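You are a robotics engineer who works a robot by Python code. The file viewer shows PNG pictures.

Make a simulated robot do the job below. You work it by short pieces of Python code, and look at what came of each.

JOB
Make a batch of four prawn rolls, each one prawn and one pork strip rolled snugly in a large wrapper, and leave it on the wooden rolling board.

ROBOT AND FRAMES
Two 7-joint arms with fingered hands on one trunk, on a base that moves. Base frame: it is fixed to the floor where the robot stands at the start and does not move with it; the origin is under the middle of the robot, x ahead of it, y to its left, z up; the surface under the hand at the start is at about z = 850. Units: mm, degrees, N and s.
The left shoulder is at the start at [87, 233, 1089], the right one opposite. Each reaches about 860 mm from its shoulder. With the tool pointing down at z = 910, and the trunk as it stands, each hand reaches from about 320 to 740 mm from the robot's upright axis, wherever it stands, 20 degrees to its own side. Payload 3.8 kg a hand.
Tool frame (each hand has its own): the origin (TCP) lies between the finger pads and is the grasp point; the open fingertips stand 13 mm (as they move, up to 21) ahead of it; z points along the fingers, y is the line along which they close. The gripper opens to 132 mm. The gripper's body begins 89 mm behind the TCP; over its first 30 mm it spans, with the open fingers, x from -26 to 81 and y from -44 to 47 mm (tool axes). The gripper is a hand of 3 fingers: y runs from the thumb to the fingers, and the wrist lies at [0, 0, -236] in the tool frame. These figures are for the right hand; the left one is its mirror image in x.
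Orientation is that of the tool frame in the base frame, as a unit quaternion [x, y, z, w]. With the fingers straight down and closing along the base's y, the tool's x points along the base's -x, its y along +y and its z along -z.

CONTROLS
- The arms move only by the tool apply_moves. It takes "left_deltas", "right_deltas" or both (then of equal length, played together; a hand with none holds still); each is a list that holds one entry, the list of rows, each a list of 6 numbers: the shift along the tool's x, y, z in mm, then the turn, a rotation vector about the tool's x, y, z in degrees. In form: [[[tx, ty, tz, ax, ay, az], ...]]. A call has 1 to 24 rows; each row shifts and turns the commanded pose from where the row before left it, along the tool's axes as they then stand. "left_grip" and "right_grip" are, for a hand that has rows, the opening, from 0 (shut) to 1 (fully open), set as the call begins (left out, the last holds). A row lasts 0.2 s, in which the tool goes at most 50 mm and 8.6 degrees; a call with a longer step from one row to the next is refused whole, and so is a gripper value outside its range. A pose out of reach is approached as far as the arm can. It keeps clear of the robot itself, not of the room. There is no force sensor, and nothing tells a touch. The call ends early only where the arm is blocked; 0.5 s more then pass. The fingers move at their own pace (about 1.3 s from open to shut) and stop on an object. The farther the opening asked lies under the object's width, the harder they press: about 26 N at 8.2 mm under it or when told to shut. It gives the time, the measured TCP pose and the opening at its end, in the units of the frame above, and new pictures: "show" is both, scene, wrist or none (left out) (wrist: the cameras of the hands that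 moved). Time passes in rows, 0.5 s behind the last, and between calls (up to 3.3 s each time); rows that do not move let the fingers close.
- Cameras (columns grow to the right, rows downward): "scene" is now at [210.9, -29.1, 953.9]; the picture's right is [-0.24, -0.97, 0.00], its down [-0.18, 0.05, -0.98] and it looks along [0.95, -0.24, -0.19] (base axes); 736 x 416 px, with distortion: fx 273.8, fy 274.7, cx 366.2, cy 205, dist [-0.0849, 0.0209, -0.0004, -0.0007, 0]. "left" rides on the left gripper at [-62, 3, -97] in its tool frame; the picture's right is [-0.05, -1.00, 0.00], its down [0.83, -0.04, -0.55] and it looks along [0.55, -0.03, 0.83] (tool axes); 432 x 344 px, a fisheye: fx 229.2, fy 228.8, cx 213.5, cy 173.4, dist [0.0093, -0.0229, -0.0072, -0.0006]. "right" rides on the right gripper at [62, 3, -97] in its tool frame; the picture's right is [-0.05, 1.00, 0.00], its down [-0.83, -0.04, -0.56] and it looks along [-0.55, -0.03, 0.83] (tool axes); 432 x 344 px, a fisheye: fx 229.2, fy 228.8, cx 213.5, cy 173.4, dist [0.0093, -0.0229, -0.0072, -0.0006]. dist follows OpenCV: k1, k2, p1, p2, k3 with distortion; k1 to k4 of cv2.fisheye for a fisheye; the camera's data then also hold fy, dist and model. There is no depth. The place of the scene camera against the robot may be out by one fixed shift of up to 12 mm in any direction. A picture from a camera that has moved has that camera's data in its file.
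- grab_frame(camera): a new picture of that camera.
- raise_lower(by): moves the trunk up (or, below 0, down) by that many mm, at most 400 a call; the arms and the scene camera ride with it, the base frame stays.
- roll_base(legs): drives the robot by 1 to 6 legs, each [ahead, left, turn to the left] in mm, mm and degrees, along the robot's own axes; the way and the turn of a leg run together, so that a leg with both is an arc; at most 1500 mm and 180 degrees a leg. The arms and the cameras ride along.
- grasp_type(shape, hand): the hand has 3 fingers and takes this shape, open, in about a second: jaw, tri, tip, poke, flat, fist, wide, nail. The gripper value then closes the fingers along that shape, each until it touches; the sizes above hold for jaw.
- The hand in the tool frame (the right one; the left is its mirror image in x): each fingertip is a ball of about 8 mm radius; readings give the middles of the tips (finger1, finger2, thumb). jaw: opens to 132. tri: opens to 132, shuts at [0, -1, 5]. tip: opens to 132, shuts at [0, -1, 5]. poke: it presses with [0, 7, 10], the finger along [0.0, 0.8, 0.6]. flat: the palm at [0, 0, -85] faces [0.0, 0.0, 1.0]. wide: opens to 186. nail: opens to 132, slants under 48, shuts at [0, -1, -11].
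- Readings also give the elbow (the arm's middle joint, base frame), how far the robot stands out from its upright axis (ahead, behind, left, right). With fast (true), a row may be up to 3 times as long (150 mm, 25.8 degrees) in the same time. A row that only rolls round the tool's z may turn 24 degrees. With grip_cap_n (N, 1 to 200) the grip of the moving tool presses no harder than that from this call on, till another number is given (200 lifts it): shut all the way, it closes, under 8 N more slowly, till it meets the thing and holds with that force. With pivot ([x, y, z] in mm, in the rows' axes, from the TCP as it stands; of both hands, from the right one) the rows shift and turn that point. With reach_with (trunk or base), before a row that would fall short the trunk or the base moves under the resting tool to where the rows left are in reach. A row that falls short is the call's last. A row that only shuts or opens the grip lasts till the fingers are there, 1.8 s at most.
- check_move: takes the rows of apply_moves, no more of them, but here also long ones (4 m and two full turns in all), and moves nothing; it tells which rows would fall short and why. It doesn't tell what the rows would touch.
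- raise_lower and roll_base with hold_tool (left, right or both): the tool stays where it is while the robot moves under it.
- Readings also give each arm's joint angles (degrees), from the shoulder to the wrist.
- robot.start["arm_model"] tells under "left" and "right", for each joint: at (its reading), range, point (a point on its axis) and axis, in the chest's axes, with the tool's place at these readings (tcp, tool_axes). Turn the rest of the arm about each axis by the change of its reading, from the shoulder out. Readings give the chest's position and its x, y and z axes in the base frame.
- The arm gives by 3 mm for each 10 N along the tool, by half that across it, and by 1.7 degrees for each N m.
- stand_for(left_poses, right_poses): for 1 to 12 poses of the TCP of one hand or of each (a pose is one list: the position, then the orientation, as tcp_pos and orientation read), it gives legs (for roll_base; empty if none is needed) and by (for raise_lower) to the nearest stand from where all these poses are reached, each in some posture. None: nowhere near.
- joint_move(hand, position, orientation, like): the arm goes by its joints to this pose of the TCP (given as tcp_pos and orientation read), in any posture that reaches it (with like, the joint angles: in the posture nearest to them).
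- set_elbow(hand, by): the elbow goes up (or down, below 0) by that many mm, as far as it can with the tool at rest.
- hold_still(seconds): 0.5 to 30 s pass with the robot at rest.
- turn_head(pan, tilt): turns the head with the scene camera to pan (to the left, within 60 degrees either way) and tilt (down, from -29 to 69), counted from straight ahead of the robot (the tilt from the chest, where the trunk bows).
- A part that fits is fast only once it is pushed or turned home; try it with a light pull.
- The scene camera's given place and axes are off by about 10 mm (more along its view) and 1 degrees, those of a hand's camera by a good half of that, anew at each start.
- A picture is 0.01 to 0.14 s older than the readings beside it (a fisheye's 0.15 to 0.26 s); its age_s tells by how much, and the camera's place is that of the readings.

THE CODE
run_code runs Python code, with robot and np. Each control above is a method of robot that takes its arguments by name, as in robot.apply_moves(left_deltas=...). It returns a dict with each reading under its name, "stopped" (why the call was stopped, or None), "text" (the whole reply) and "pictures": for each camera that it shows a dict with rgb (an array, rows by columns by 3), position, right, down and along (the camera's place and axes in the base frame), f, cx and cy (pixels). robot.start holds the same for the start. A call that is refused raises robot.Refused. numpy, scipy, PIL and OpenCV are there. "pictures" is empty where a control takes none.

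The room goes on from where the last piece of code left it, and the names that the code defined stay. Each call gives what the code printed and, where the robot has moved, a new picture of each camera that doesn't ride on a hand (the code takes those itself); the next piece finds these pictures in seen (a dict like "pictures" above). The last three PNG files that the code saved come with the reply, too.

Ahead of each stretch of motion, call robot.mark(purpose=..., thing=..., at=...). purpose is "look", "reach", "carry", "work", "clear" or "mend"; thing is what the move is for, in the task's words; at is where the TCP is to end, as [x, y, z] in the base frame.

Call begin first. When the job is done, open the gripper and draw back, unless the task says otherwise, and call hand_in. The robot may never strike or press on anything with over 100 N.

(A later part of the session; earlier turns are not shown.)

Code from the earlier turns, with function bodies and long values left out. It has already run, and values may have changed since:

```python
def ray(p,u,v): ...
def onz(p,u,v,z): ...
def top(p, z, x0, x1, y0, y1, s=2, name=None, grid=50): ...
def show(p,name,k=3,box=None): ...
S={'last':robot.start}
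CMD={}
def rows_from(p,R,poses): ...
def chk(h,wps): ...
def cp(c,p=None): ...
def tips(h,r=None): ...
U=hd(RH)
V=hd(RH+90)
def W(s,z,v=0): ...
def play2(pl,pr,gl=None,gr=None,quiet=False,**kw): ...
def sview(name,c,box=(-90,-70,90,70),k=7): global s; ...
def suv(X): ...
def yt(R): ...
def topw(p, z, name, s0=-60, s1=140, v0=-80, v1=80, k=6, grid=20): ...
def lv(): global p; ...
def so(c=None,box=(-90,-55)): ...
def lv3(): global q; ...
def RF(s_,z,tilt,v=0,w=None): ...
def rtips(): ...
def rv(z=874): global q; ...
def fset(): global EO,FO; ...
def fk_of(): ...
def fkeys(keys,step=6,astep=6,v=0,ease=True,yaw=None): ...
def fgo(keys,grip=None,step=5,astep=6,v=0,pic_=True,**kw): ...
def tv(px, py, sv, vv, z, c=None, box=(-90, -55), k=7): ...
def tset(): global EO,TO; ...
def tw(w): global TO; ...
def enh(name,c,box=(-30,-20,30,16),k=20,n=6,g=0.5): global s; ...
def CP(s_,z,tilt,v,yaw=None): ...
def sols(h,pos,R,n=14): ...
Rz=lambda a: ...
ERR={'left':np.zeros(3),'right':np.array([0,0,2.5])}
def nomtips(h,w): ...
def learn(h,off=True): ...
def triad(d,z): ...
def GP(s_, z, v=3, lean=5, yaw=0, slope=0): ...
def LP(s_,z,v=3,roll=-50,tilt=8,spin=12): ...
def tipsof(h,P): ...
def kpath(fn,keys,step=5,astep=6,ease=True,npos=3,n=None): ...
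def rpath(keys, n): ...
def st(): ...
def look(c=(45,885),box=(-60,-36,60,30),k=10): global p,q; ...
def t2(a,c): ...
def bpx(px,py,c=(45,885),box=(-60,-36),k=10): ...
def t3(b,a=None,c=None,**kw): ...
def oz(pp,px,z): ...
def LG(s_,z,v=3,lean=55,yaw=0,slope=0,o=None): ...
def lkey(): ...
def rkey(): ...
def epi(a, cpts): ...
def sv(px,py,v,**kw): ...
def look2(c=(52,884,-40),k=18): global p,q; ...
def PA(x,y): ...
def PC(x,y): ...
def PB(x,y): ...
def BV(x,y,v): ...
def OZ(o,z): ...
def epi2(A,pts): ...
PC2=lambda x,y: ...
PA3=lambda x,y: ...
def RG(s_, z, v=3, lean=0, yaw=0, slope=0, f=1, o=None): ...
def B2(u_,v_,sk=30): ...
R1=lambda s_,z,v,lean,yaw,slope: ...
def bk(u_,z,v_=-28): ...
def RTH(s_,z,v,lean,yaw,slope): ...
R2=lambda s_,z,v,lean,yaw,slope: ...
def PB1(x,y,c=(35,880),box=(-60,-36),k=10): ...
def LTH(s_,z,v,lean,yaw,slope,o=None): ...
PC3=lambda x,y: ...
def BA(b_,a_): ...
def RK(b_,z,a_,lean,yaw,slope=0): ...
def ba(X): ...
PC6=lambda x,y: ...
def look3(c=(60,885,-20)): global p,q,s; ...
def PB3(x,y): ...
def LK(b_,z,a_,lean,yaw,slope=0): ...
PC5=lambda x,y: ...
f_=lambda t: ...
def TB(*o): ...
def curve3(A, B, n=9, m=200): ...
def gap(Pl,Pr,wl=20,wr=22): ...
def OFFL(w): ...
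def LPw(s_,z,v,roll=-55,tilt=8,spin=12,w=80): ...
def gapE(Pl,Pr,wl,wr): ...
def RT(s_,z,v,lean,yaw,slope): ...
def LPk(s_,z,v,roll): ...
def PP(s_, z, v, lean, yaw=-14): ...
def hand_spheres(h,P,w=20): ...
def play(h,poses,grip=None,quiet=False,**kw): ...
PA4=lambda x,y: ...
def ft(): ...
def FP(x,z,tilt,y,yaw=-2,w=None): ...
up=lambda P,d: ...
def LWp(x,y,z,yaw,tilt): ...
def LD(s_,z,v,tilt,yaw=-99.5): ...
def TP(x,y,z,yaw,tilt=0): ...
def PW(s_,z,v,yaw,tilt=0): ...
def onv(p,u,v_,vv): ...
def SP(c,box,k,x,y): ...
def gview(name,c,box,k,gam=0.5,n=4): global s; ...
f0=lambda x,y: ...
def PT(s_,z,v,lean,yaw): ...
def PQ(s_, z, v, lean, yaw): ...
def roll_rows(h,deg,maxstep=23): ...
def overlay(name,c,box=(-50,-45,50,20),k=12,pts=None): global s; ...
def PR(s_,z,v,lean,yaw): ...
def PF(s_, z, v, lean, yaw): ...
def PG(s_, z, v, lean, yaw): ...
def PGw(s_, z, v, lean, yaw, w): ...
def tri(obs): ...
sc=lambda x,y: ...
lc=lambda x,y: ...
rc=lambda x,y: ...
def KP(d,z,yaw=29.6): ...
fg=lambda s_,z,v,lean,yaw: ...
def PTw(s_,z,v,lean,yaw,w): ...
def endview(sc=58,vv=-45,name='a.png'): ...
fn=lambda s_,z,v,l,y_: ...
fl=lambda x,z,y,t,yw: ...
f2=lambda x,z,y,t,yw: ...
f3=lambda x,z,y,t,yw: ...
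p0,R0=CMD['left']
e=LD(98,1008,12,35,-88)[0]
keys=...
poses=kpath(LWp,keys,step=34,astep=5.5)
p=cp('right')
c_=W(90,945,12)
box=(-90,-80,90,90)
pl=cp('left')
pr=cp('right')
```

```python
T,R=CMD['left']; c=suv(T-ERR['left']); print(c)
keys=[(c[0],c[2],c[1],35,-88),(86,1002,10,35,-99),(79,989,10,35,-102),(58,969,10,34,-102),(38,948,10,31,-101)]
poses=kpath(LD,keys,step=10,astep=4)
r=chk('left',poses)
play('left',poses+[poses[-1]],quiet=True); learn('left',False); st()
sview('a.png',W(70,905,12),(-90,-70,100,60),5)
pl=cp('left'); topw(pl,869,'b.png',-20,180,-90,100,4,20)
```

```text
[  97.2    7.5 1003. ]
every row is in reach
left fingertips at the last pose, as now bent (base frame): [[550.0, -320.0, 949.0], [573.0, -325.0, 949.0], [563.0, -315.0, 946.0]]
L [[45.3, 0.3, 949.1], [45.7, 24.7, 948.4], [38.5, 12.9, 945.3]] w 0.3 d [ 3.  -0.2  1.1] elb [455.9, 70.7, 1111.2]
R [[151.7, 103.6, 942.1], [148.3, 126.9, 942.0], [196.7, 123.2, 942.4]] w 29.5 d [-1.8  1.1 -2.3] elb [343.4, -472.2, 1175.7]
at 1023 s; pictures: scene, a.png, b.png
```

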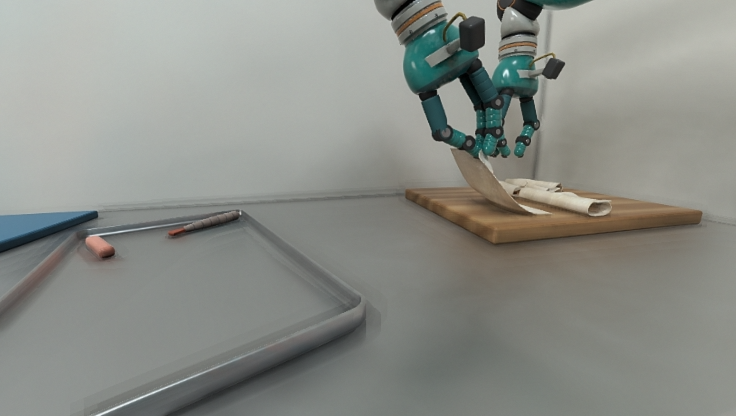

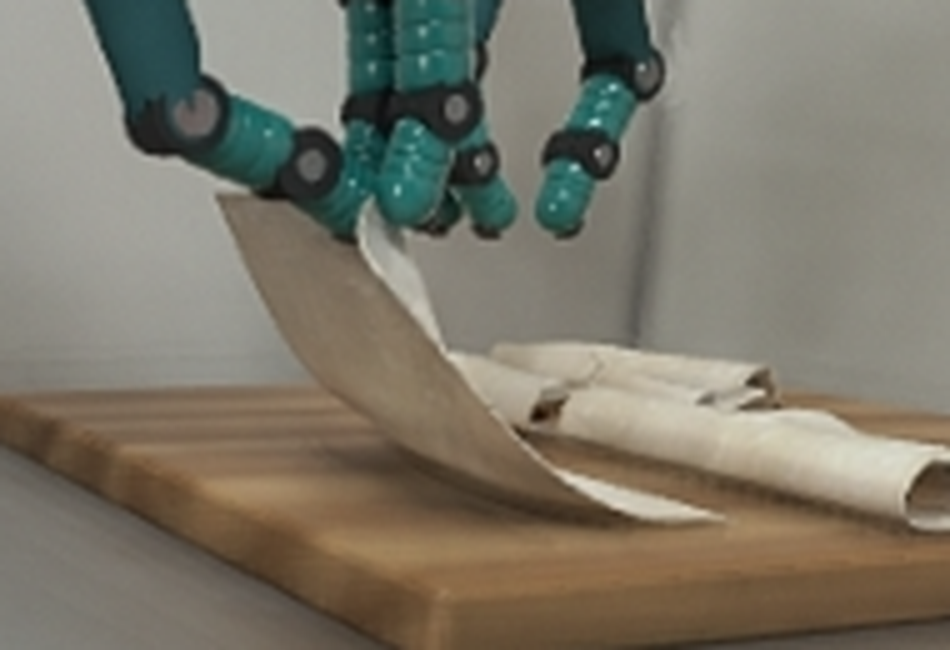

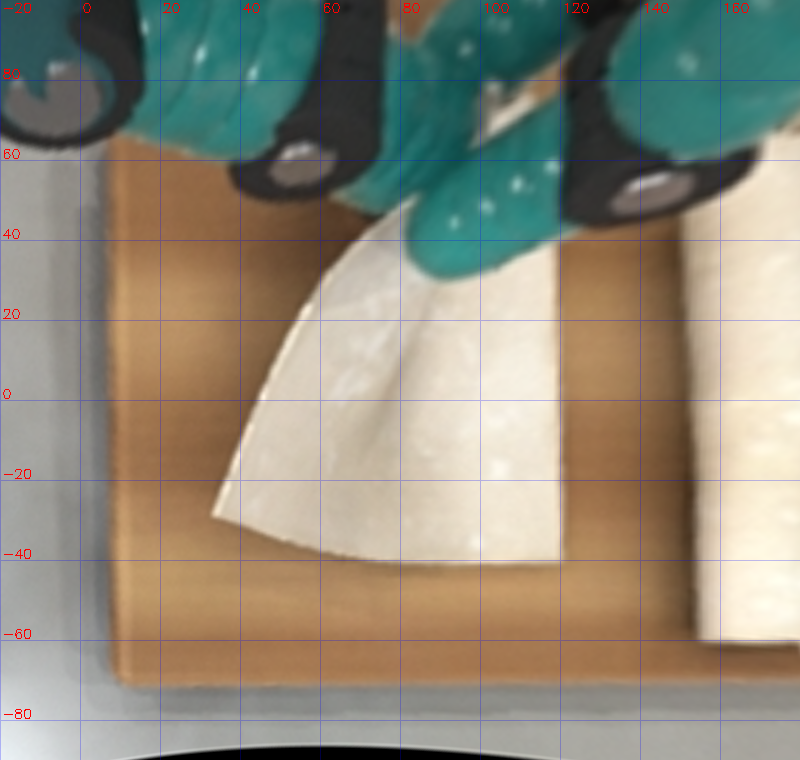

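```python
T,R=CMD['left']; c=suv(T-ERR['left']); print(c)
keys=[(c[0],c[2],c[1],31,-101),(22,921,13.5,29,-100),(8,902,14,29,-99.5),(1,889,14,30,-99.5),(-2,885,14,30,-99.5)]
poses=kpath(LD,keys,step=9,astep=4)
play('left',poses+[poses[-1]],quiet=True); learn('left',False); st()
sview('a.png',W(50,885,12),(-90,-60,100,50),5)
pl=cp('left'); topw(pl,869,'b.png',-30,170,-90,100,4,20)
```

```text
[ 39.2  12.7 951.6]
L [[4.4, 2.1, 882.3], [4.0, 26.5, 881.5], [-2.9, 14.5, 878.6]] w 0.3 d [ 2.8 -0.2  1.2] elb [480.2, 117.9, 1075.6]
R [[151.5, 103.6, 942.2], [148.1, 126.8, 942.1], [196.5, 123.2, 942.5]] w 29.5 d [-1.8  0.9 -2.4] elb [346.1, -474.1, 1176.9]
at 1026 s; pictures: scene, a.png, b.png
```

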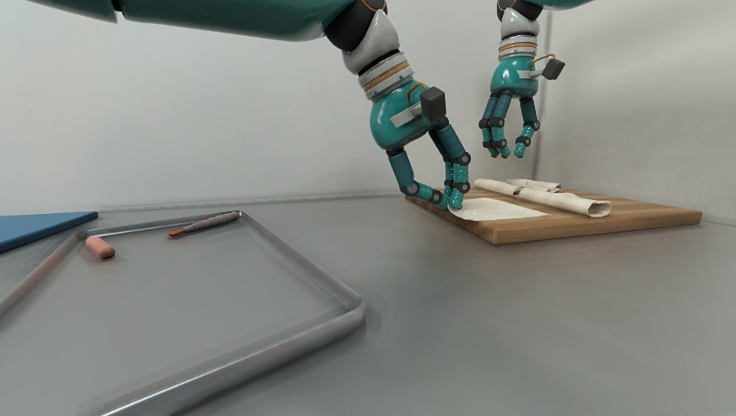

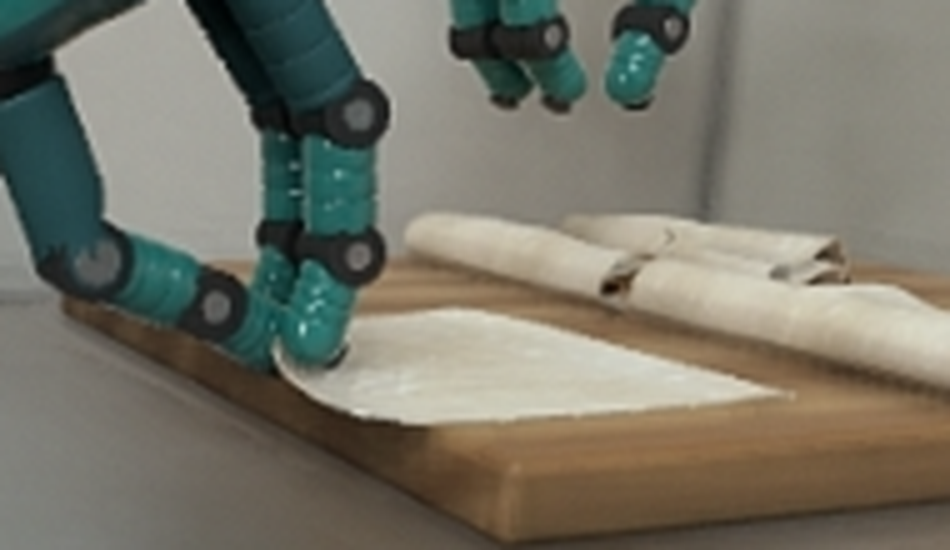

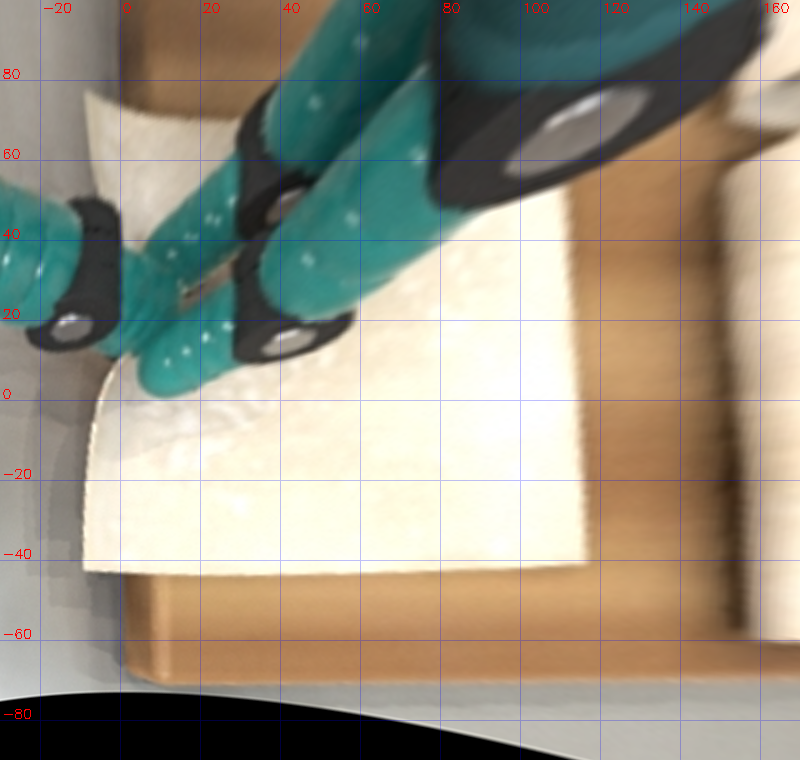

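```python
poses=[LD(0,885,14,30,-100),LD(2.5,885,14,30,-101)]
play('left',poses,quiet=True)
robot.mark(purpose='clear',thing='fourth wrapper',at=list(LD(-32,945,14,26,-92)[0]))
poses=[LD(2,885.5,14,30,-101),LD(0,888,14,30,-101),LD(-4,897,14,30,-100),LD(-14,918,14,29,-97),LD(-32,945,14,26,-92)]
play('left',poses+[poses[-1]],grip=21/132,grip_cap_n=200,quiet=True); learn('left'); st()
sview('a.png',W(50,885,12),(-90,-60,100,50),5)
pl=cp('left'); topw(pl,869,'b.png',-30,170,-90,100,4,20)
```

```text
L [[-11.5, 4.8, 950.1], [-15.9, 28.1, 951.5], [-49.0, 12.2, 934.2]] w 22.2 d [ 2.8 -1.3 -0.8] elb [487.4, 138.2, 1125.0]
R [[151.6, 103.6, 942.4], [148.2, 126.8, 942.3], [196.6, 123.2, 942.7]] w 29.5 d [-1.8  1.  -2.6] elb [345.7, -474.7, 1175.1]
at 1028 s; pictures: scene, a.png, b.png
```

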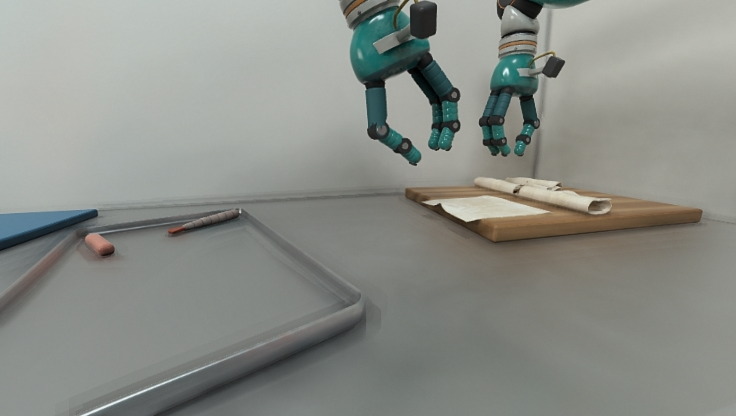

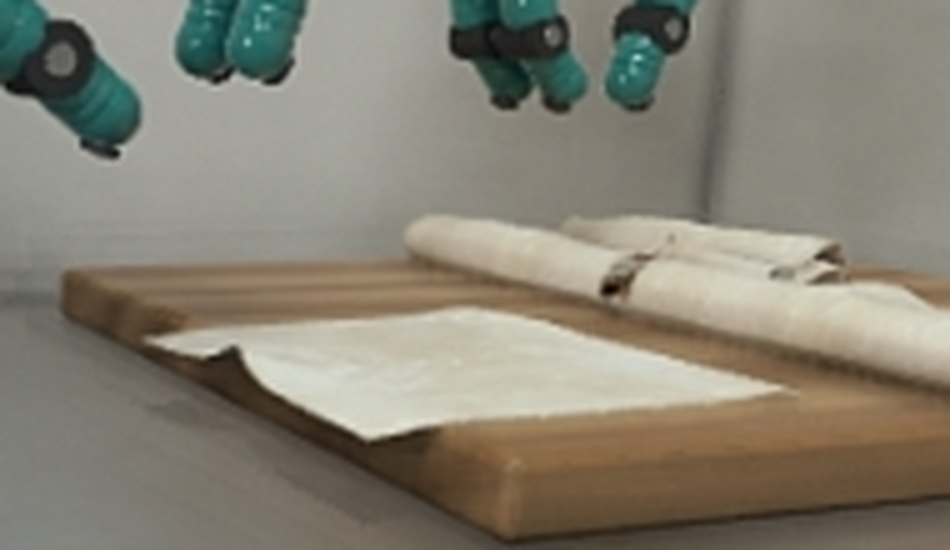

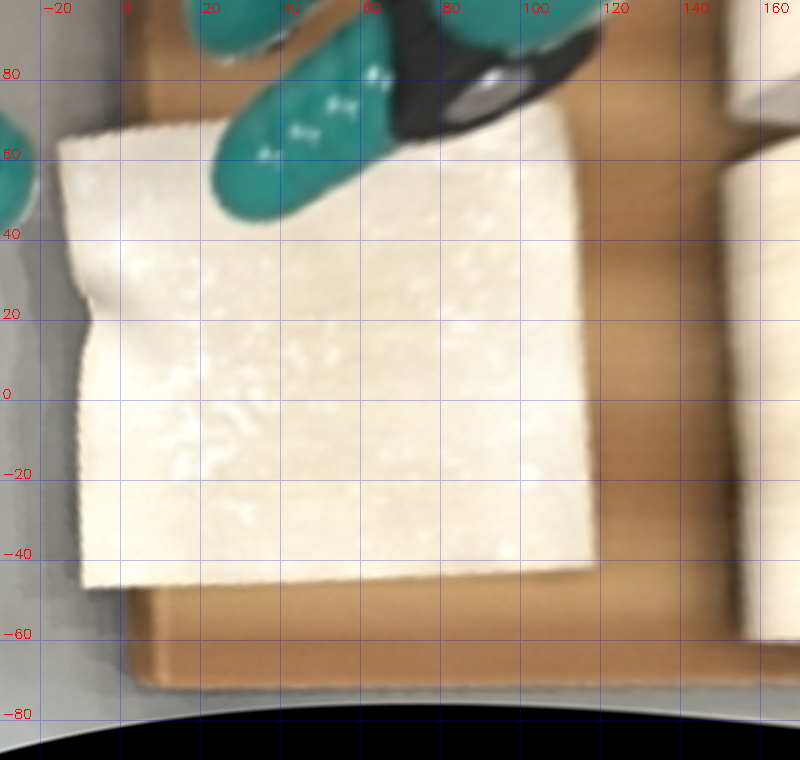

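```python
s=cp('scene'); top(s,858,480,760,-90,200,3,'a.png',20); top(s,863,480,760,-90,200,3,'b.png',20)
sview('c.png',np.array([630,60,860]),(-110,-35,120,50),4)
```

```text
at 1028 s; pictures: a.png, b.png, c.png
```

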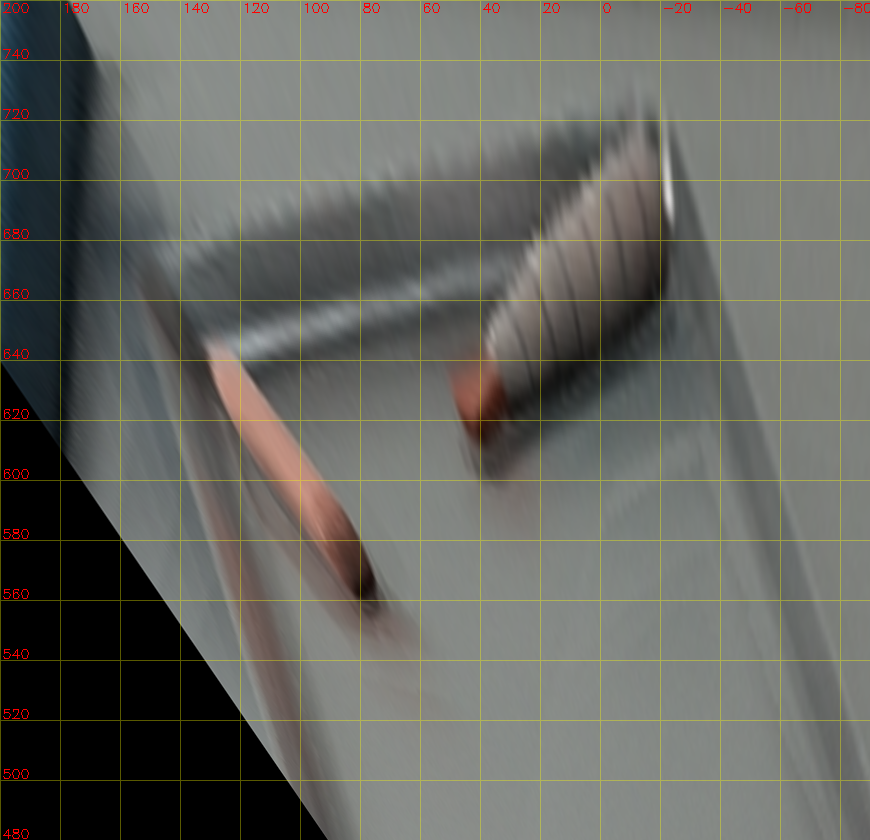

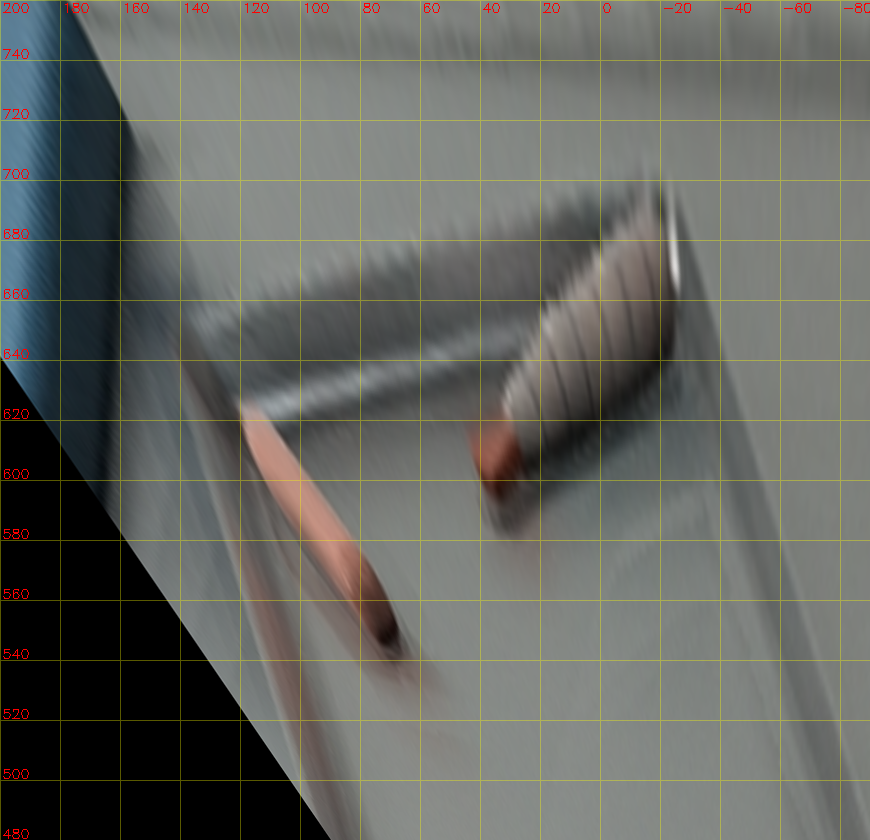

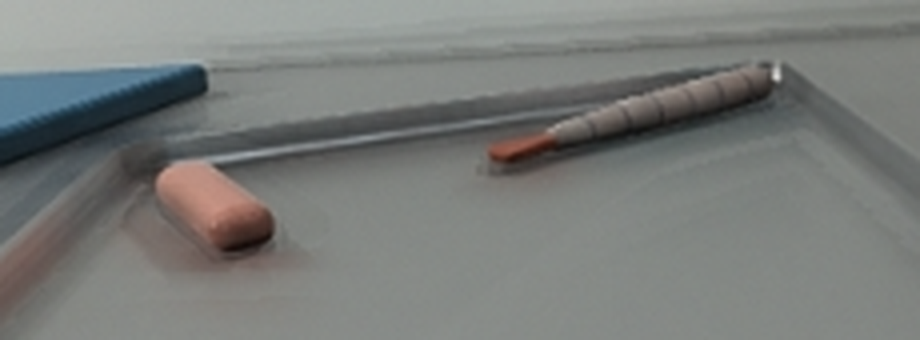

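```python
T,R=CMD['left']
pl_=kpath(LWp,[(T[0],T[1],T[2],-92,26),(575,-100,980,-55,22),(570,130,985,-25,16),(540,340,985,0,10)],step=40,astep=7); print(len(pl_))
T,R=CMD['right']; c=T-ERR['right']+R.apply([0,-0.5,4.5]); print(c)
fr=lambda x,y,z,yw,t: TP(x,y,z,yw,t)
pr_=kpath(fr,[(c[0],c[1],c[2],90.5,0),(610,-300,955,50,0),(590,-80,945,-5,0),(593,75,905,-42,0),(594.5,92.5,888,-49.6,0)],step=36,astep=7.8); print(len(pr_))
pr_=[CMD['right']]*3+pr_
r=chk('right',pr_[:24])
for i in range(0,24,2):
    a=pl_[min(i,len(pl_)-1)][0]; b=pr_[min(i,len(pr_)-1)][0]; print(i,a.round(0),b.round(0),round(np.linalg.norm(a-b)))
```

```text
18
[ 644.1 -465.4  942.2]
19
right hand would fall short: row 12, 13, 14, 15, 16, 17, 18, 19, 20, 21, 22 (row 12: the arm would meet the other arm; short by 25.0 mm and 6.0 degrees; the last pose is in reach with the trunk moved by 50.0 mm; with reach_with the robot looks for a place from which the rows are in reach)
right fingertips at the last pose, as now bent (base frame): [[620.0, 83.0, 888.0], [602.0, 67.0, 888.0], [581.0, 111.0, 889.0]]
0 [ 578. -237.  950.] [ 644. -464.  944.] 237
2 [ 577. -192.  965.] [ 644. -464.  944.] 282
4 [ 576. -134.  977.] [ 632. -416.  950.] 289
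6 [574. -62. 982.] [ 618. -353.  956.] 296
8 [573.  15. 984.] [ 609. -290.  957.] 308
10 [571.  92. 985.] [ 601. -227.  956.] 322
12 [567. 169. 985.] [ 594. -166.  953.] 337
14 [558. 245. 985.] [ 590. -103.  949.] 352
16 [544. 321. 985.] [590. -37. 942.] 363
18 [540. 340. 985.] [592.  33. 925.] 317
20 [540. 340. 985.] [594.  84. 900.] 275
22 [540. 340. 985.] [594.  93. 890.] 271
at 1028 s; pictures: scene
```

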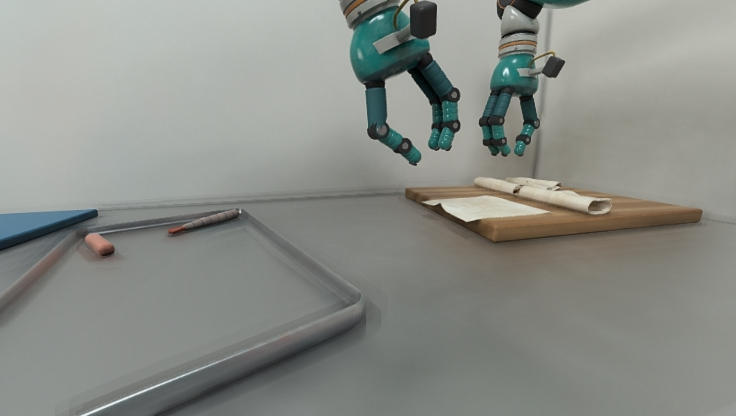

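```python
n=max(len(pl_),len(pr_)); A=pl_+[pl_[-1]]*(n-len(pl_)); B=pr_+[pr_[-1]]*(n-len(pr_))
r=robot.check_move(left_deltas=[rows_from(*CMD['left'],A)],right_deltas=[rows_from(*CMD['right'],B+[])]); print(r['text'])
r=robot.check_move(left_deltas=[rows_from(*CMD['left'],A+[A[-1]])],right_deltas=[rows_from(*CMD['right'],B+[TP(594.5,92.5,864,-49.6,0)])]); print(r['text'])
```

```text
every row is in reach
left fingertips at the last pose, as now bent (base frame): [[557.0, 329.0, 982.0], [558.0, 353.0, 982.0], [519.0, 341.0, 976.0]]
right fingertips at the last pose, as now bent (base frame): [[620.0, 83.0, 888.0], [602.0, 67.0, 888.0], [581.0, 111.0, 889.0]]
every row is in reach
left fingertips at the last pose, as now bent (base frame): [[557.0, 329.0, 982.0], [558.0, 353.0, 982.0], [519.0, 341.0, 976.0]]
right fingertips at the last pose, as now bent (base frame): [[620.0, 83.0, 864.0], [602.0, 67.0, 864.0], [581.0, 111.0, 865.0]]
at 1028 s; pictures: scene
```

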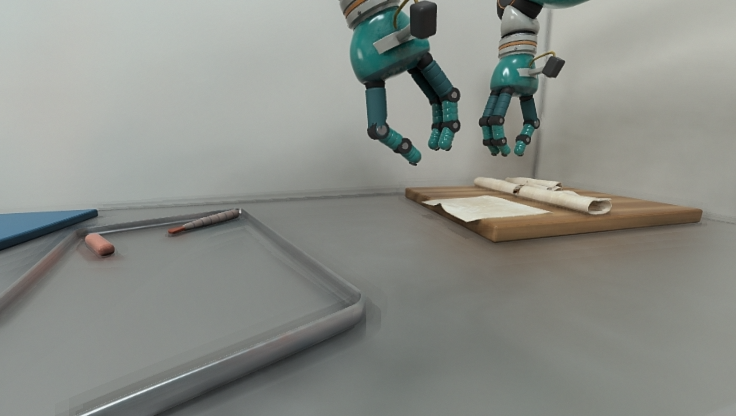

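```python
robot.mark(purpose='reach',thing='fourth pork strip',at=list(TP(594.5,92.5,864,-49.6,0)[0]))
play2(A+[A[-1]],B+[B[-1]],gr=24/132,quiet=True); learn('right'); learn('left')
print(np.array(tips('right')).round(1), ERR['right'], S['last']['right_joint angles'])
p=cp('right'); top(p,859,530,680,30,180,5,'a.png',10); top(p,863,530,680,30,180,5,'b.png',10)
sview('c.png',np.array([600,100,870]),(-70,-50,80,50),6)
```

```text
[[618.   83.8 889.7]
 [600.1  68.9 889.8]
 [582.8 108.3 891.2]] [-1.8  0.7 -4.6] [140.3, 16.9, -105.0, 62.9, 124.7, -74.5, 112.1]
at 1033 s; pictures: scene, a.png, b.png, c.png
```

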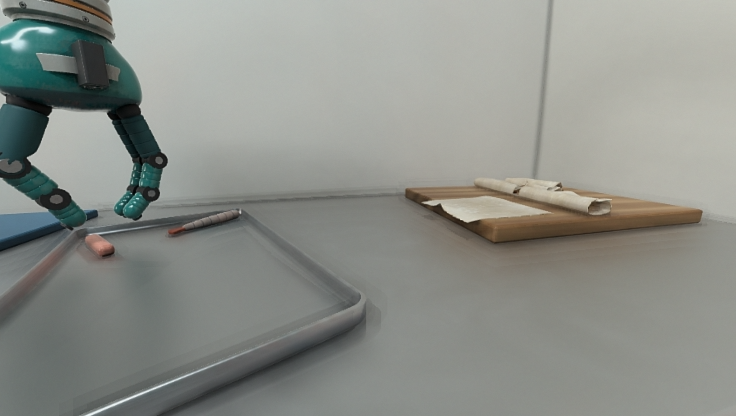

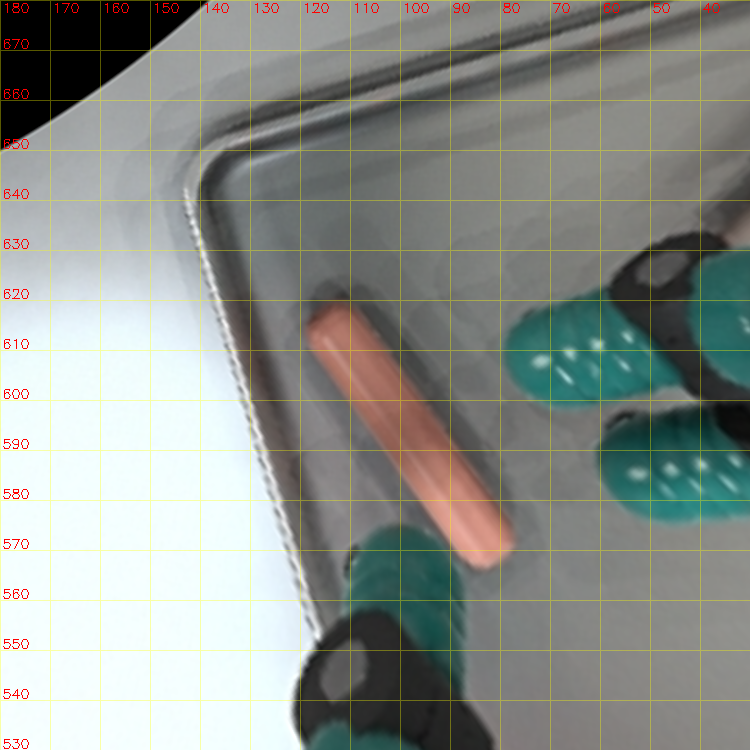

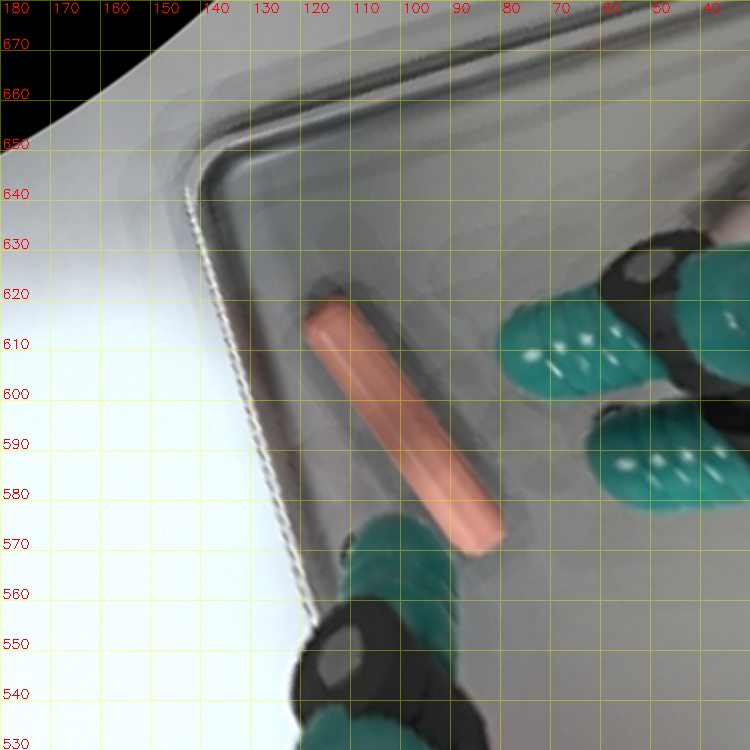

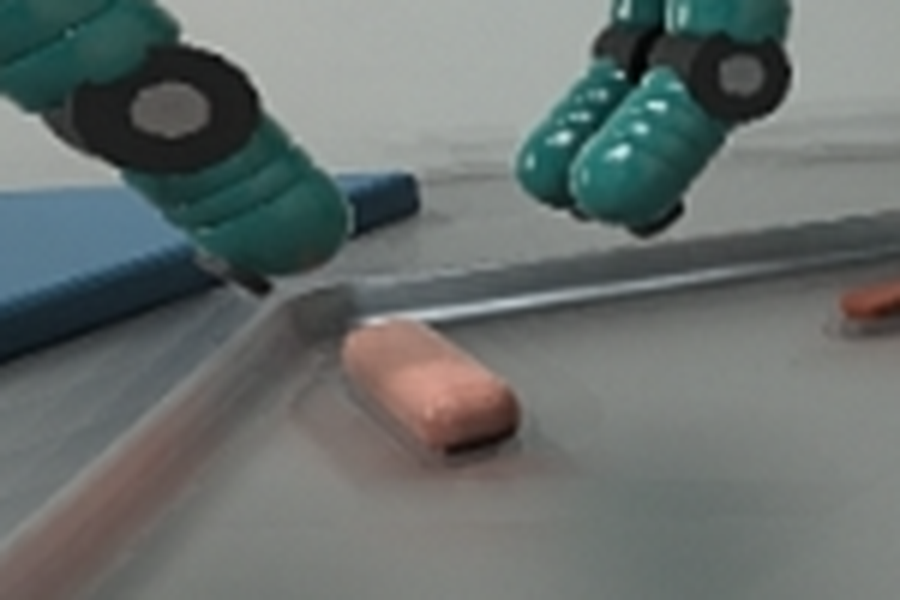

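```python
poses=kpath(fr,[(595,93.5,890,-49.6,0),(592,91.5,878,-55,0),(591.6,91.2,864.3,-55.8,0)],step=6,astep=4)
play('right',poses,quiet=True); print(np.array(tips('right')).round(1))
poses=[TP(590.7,92.5,864.2,-55.8),TP(589.7,94,864.2,-55.8),TP(589.5,94.3,864.2,-55.8),TP(589.5,94.3,864.2,-55.8)]
play('right',poses,grip=0,grip_cap_n=4.5,quiet=True); print(np.array(tips('right')).round(1), S['last']['right_grip_width'])
sview('c.png',np.array([600,100,870]),(-70,-50,80,50),6)
p=cp('right'); top(p,859,530,680,30,180,5,'a.png',10)
```

```text
[[613.5  81.7 863.1]
 [594.2  68.9 863.2]
 [581.3 110.  864.6]]
[[606.7  91.4 862.3]
 [587.3  76.3 862.6]
 [583.  104.3 863. ]] 9.5
at 1036 s; pictures: scene, c.png, a.png
```

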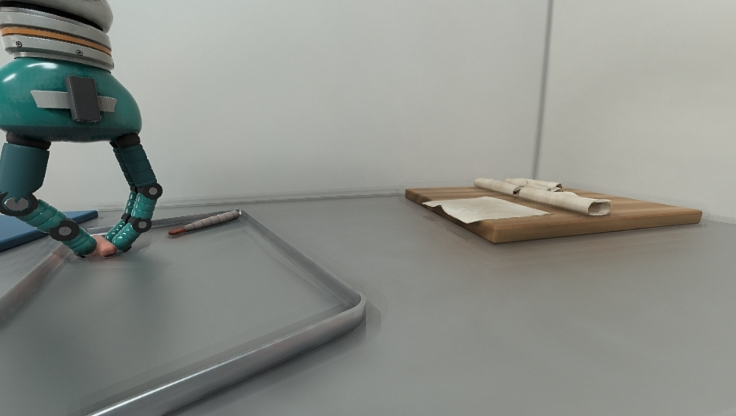

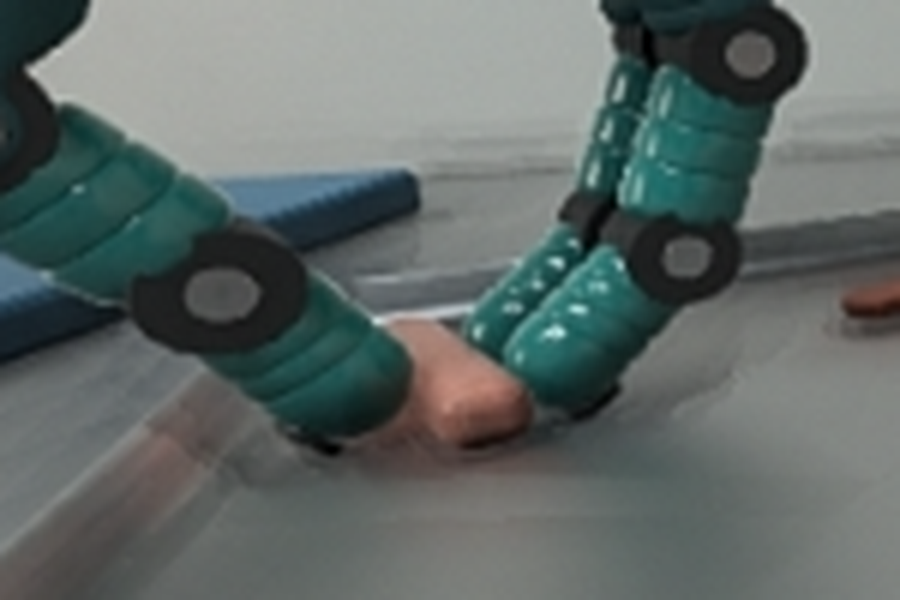

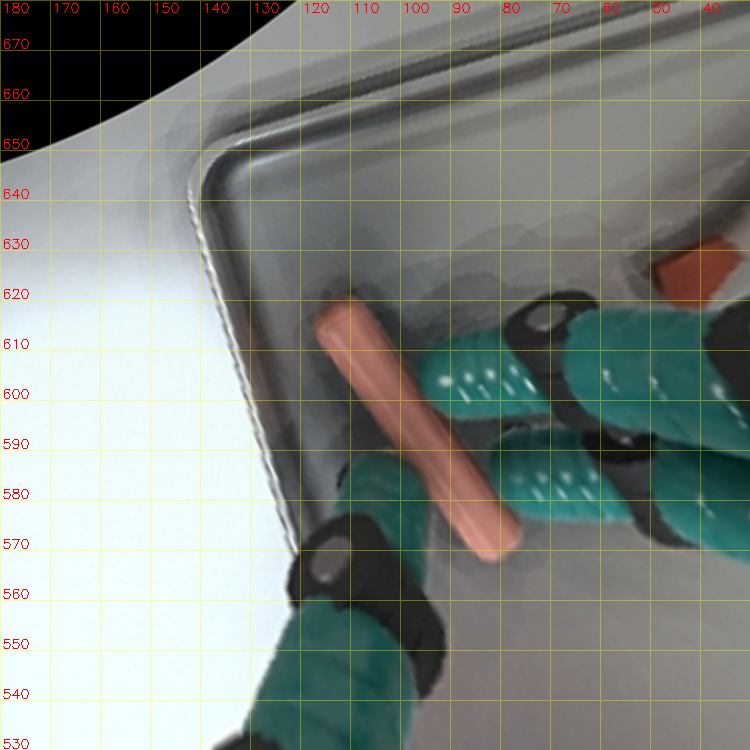

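```python
learn('right'); h=W(36,893,8)
robot.mark(purpose='carry',thing='fourth pork strip',at=list(PW(36,880.5,8,-96.8)[0]))
keys=[(590,94,862.7,-55.8,0),(590,92,880,-55.8,0),(592,60,915,-59,0),(585,-100,930,-75,0),(562,-270,912,-93,0),(h[0],h[1],h[2],-96.8,0)]
poses=kpath(fr,keys,step=30,astep=6); print(len(poses))
k=3
play('right',poses[:k],quiet=True); pp4=cp('right'); print(S['last']['right_grip_width'])
play('right',poses[k:]+[poses[-1]],quiet=True); learn('right'); st()
p=cp('right'); topw(p,869,'a.png',-30,130,-70,90,5,10)
top(pp4,860,590,730,-60,80,5,'b.png',10)
sview('c.png',W(40,880,10),(-70,-50,80,40),7)
```

```text
16
6.6
L [[-594.1, -97.0, 977.2], [-617.3, -101.7, 978.8], [-599.8, -137.7, 971.9]] w 22.2 d [1.4 2.  5.2] elb [265.3, 525.8, 1179.5]
R [[48.2, 18.2, 888.1], [49.1, -5.4, 888.2], [22.8, 5.2, 889.6]] w 6.5 d [-0.5  0.1 -0.1] elb [318.6, -476.6, 1222.2]
at 1041 s; pictures: scene, a.png, b.png, c.png
```

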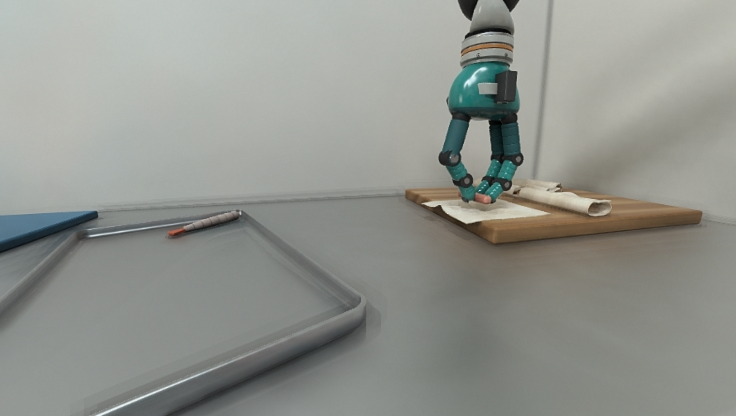

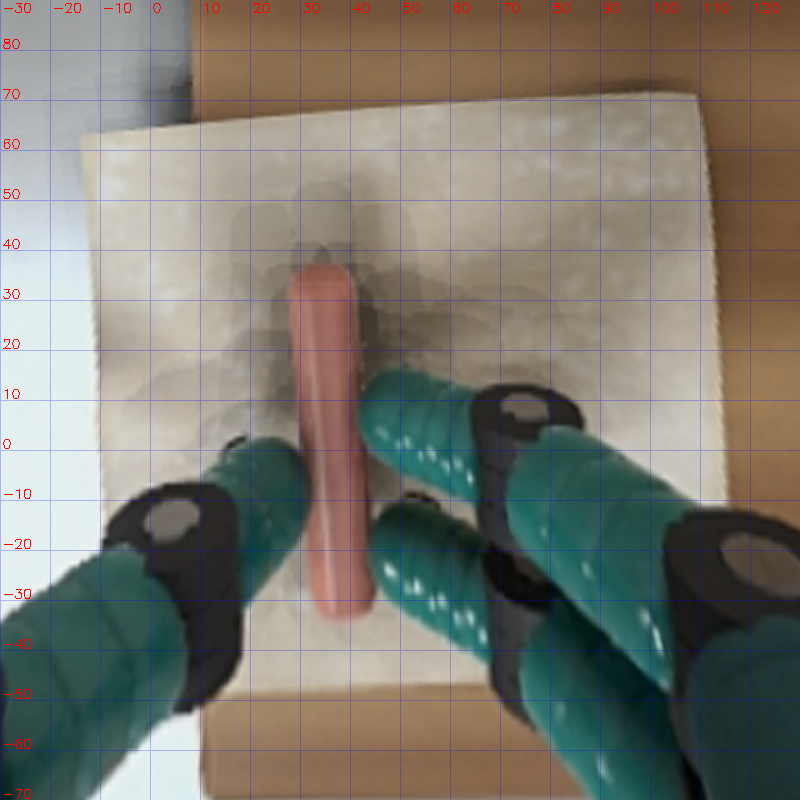

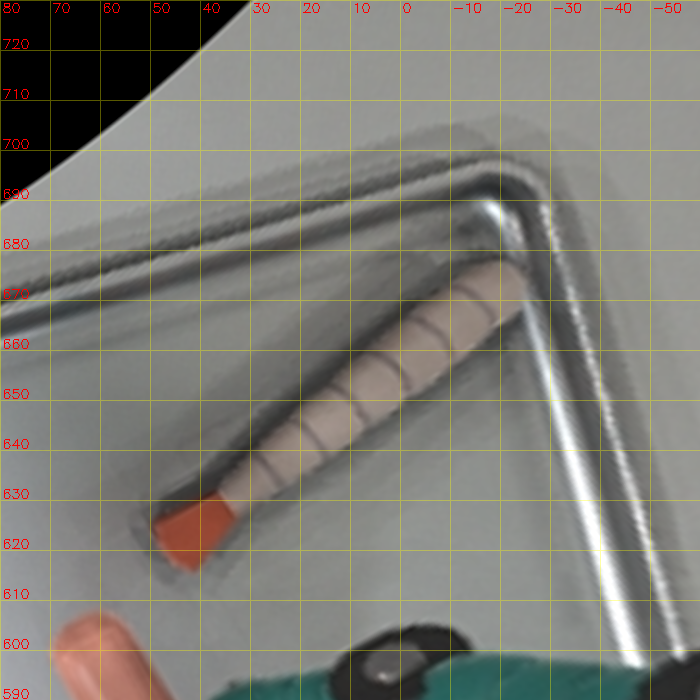

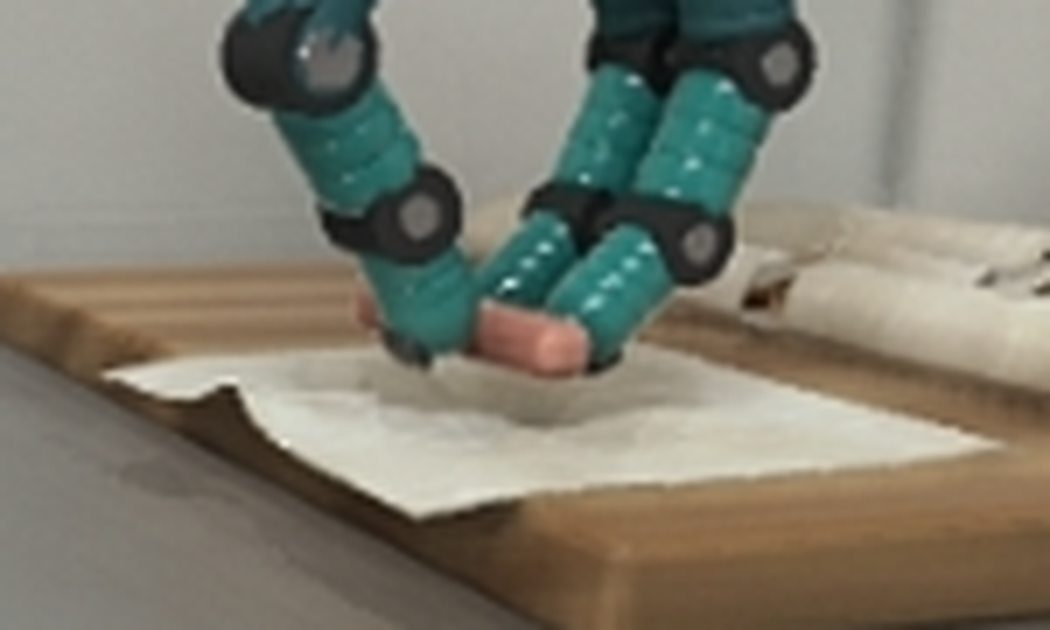

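```python
c_=W(40,880,10); box=(-70,-50,80,40)
def edge_pt(P,s0,slope):
    pic_,u,v_=P; d=ray(pic_,u,v_); o=np.array(pic_['position']); os_=suv(o); ds=np.array([d@U,d@V,d[2]])
    t=(s0+slope*os_[1]-os_[0])/(ds[0]-slope*ds[1]); return (os_+ds*t).round(1)
for xy in [(418,518),(350,478),(290,445),(255,415),(235,387),(190,400),(105,373)]:
    print(xy,edge_pt(SP(c_,box,7,*xy),-9.9,-0.061))
poses=[PW(36.3,885,5.5,-96.5),PW(36.4,882,5.5,-96.5),PW(36.4,880.8,5.5,-96.5)]
play('right',poses,quiet=True); st()
robot.mark(purpose='clear',thing='fourth pork strip',at=list(PW(36,905,5.5,-96.5)[0]))
poses=[PW(36.4,881,5.5,-96.5),PW(36.4,882.5,5.5,-96.5),PW(36.4,890,5.5,-96.5),PW(34,903,6,-94)]
play('right',poses+[poses[-1]],grip=22/132,grip_cap_n=200,quiet=True); learn('right'); st()
p=cp('right'); topw(p,875,'a.png',-30,130,-70,90,5,10)
sview('c.png',W(40,880,10),(-70,-50,80,40),7)
```

```text
(418, 518) [ -7.3 -43.4 866.2]
(350, 478) [ -8.4 -24.2 867.8]
(290, 445) [ -9.6  -5.5 868.9]
(255, 415) [-10.3   6.7 871.6]
(235, 387) [-10.8  14.2 875.2]
(190, 400) [-11.8  30.6 869.2]
(105, 373) [-14.   67.1 867.2]
L [[-594.1, -97.0, 977.2], [-617.3, -101.7, 978.8], [-599.8, -137.7, 971.9]] w 22.2 d [1.4 2.  5.2] elb [265.3, 525.8, 1179.5]
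R [[46.4, 17.5, 880.9], [49.4, -6.1, 881.6], [23.1, 4.6, 883.0]] w 6.5 d [-0.3 -0.6 -2.3] elb [322.1, -475.3, 1220.4]
L [[-594.1, -97.0, 977.1], [-617.3, -101.7, 978.7], [-599.8, -137.7, 971.8]] w 22.2 d [1.4 2.  5.3] elb [265.3, 525.8, 1179.5]
R [[51.6, 20.3, 902.6], [53.9, -4.9, 902.7], [14.0, 3.7, 905.1]] w 21.8 d [-0.5 -0.7 -1.4] elb [315.9, -471.8, 1223.2]
at 1044 s; pictures: scene, a.png, c.png
```

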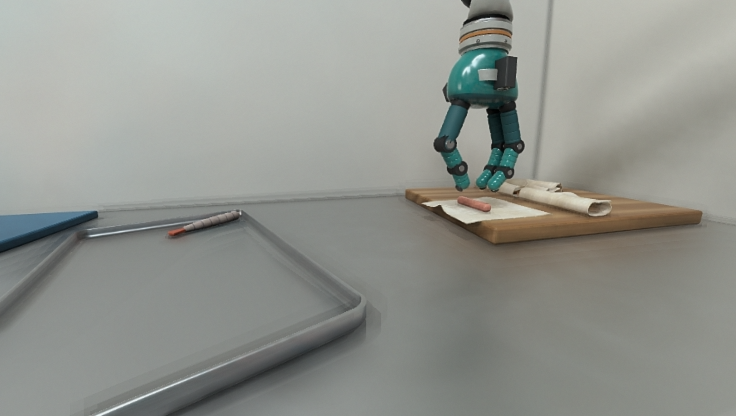

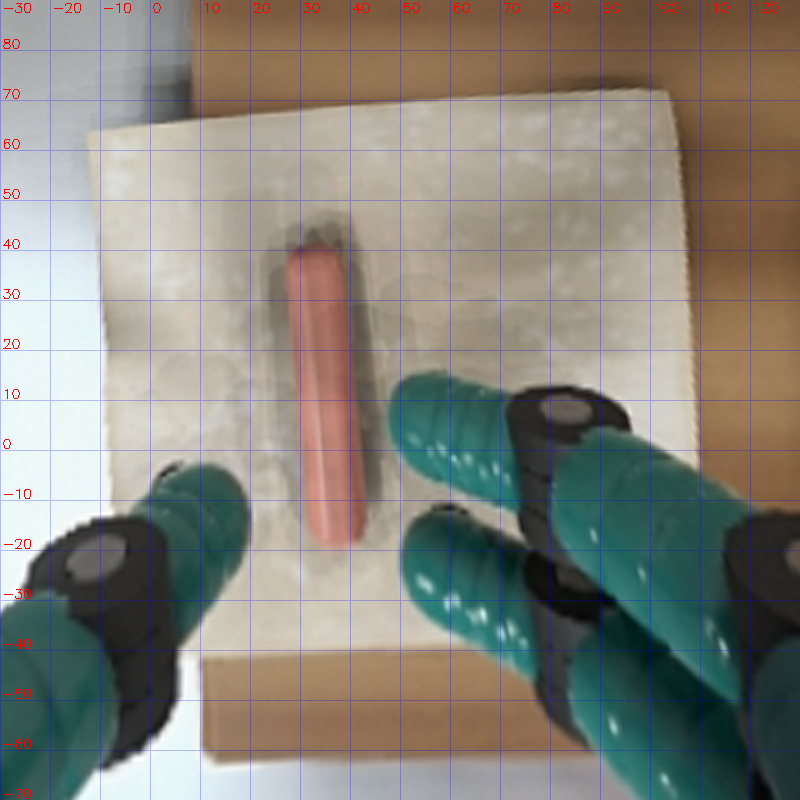

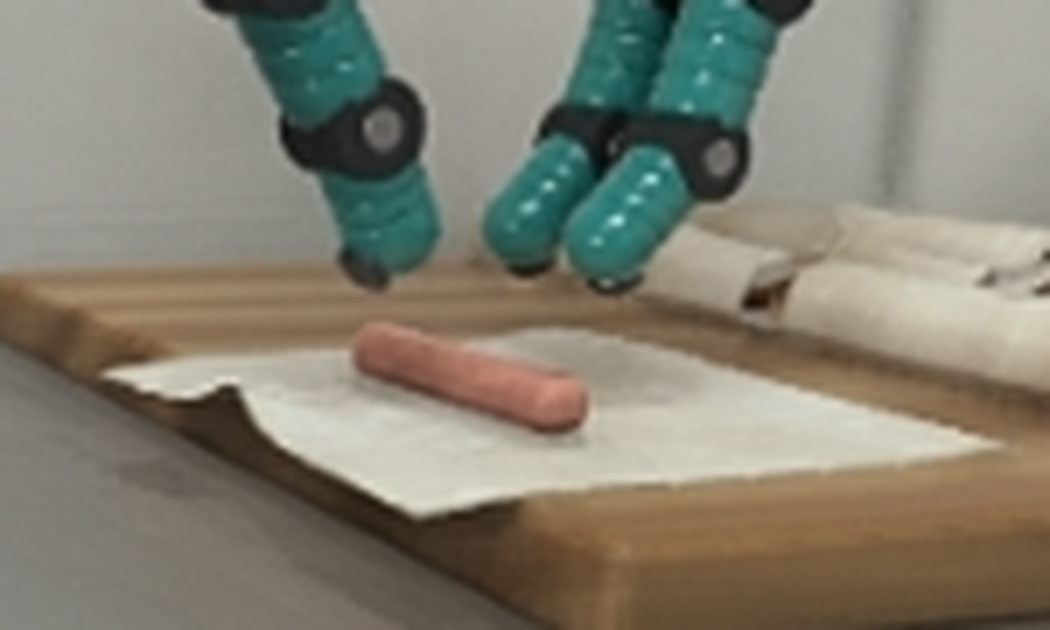

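```python
s=cp('scene'); show(s,'a.png',2)
pr=cp('right'); show(pr,'b.png',2.5)
top(s,860,560,740,-100,120,5,'c.png',20)
st(); print(S['last']['right_joints'] if 'right_joints' in S['last'] else S['last'].keys())
```

```text
L [[-594.1, -97.0, 977.1], [-617.3, -101.7, 978.7], [-599.8, -137.7, 971.8]] w 22.2 d [1.4 2.  5.3] elb [265.3, 525.8, 1179.5]
R [[51.6, 20.3, 902.6], [53.9, -4.9, 902.7], [14.0, 3.7, 905.1]] w 21.8 d [-0.5 -0.7 -1.4] elb [315.9, -471.8, 1223.2]
dict_keys(['stopped', 'text', 'time_s', 'left_tcp_pos', 'left_orientation', 'left_grip_width', 'left_shape', 'left_fingertips', 'left_joint angles', 'left_elbow', 'right_tcp_pos', 'right_orientation', 'right_grip_width', 'right_shape', 'right_fingertips', 'right_joint angles', 'right_elbow', "right joints allow a turn about the tool's z of", 'trunk travel left (down, up)', 'robot x, y, heading', 'stands out', 'chest position', 'chest axes', 'head pan, tilt', 'pictures'])
at 1044 s; pictures: a.png, b.png, c.png
```

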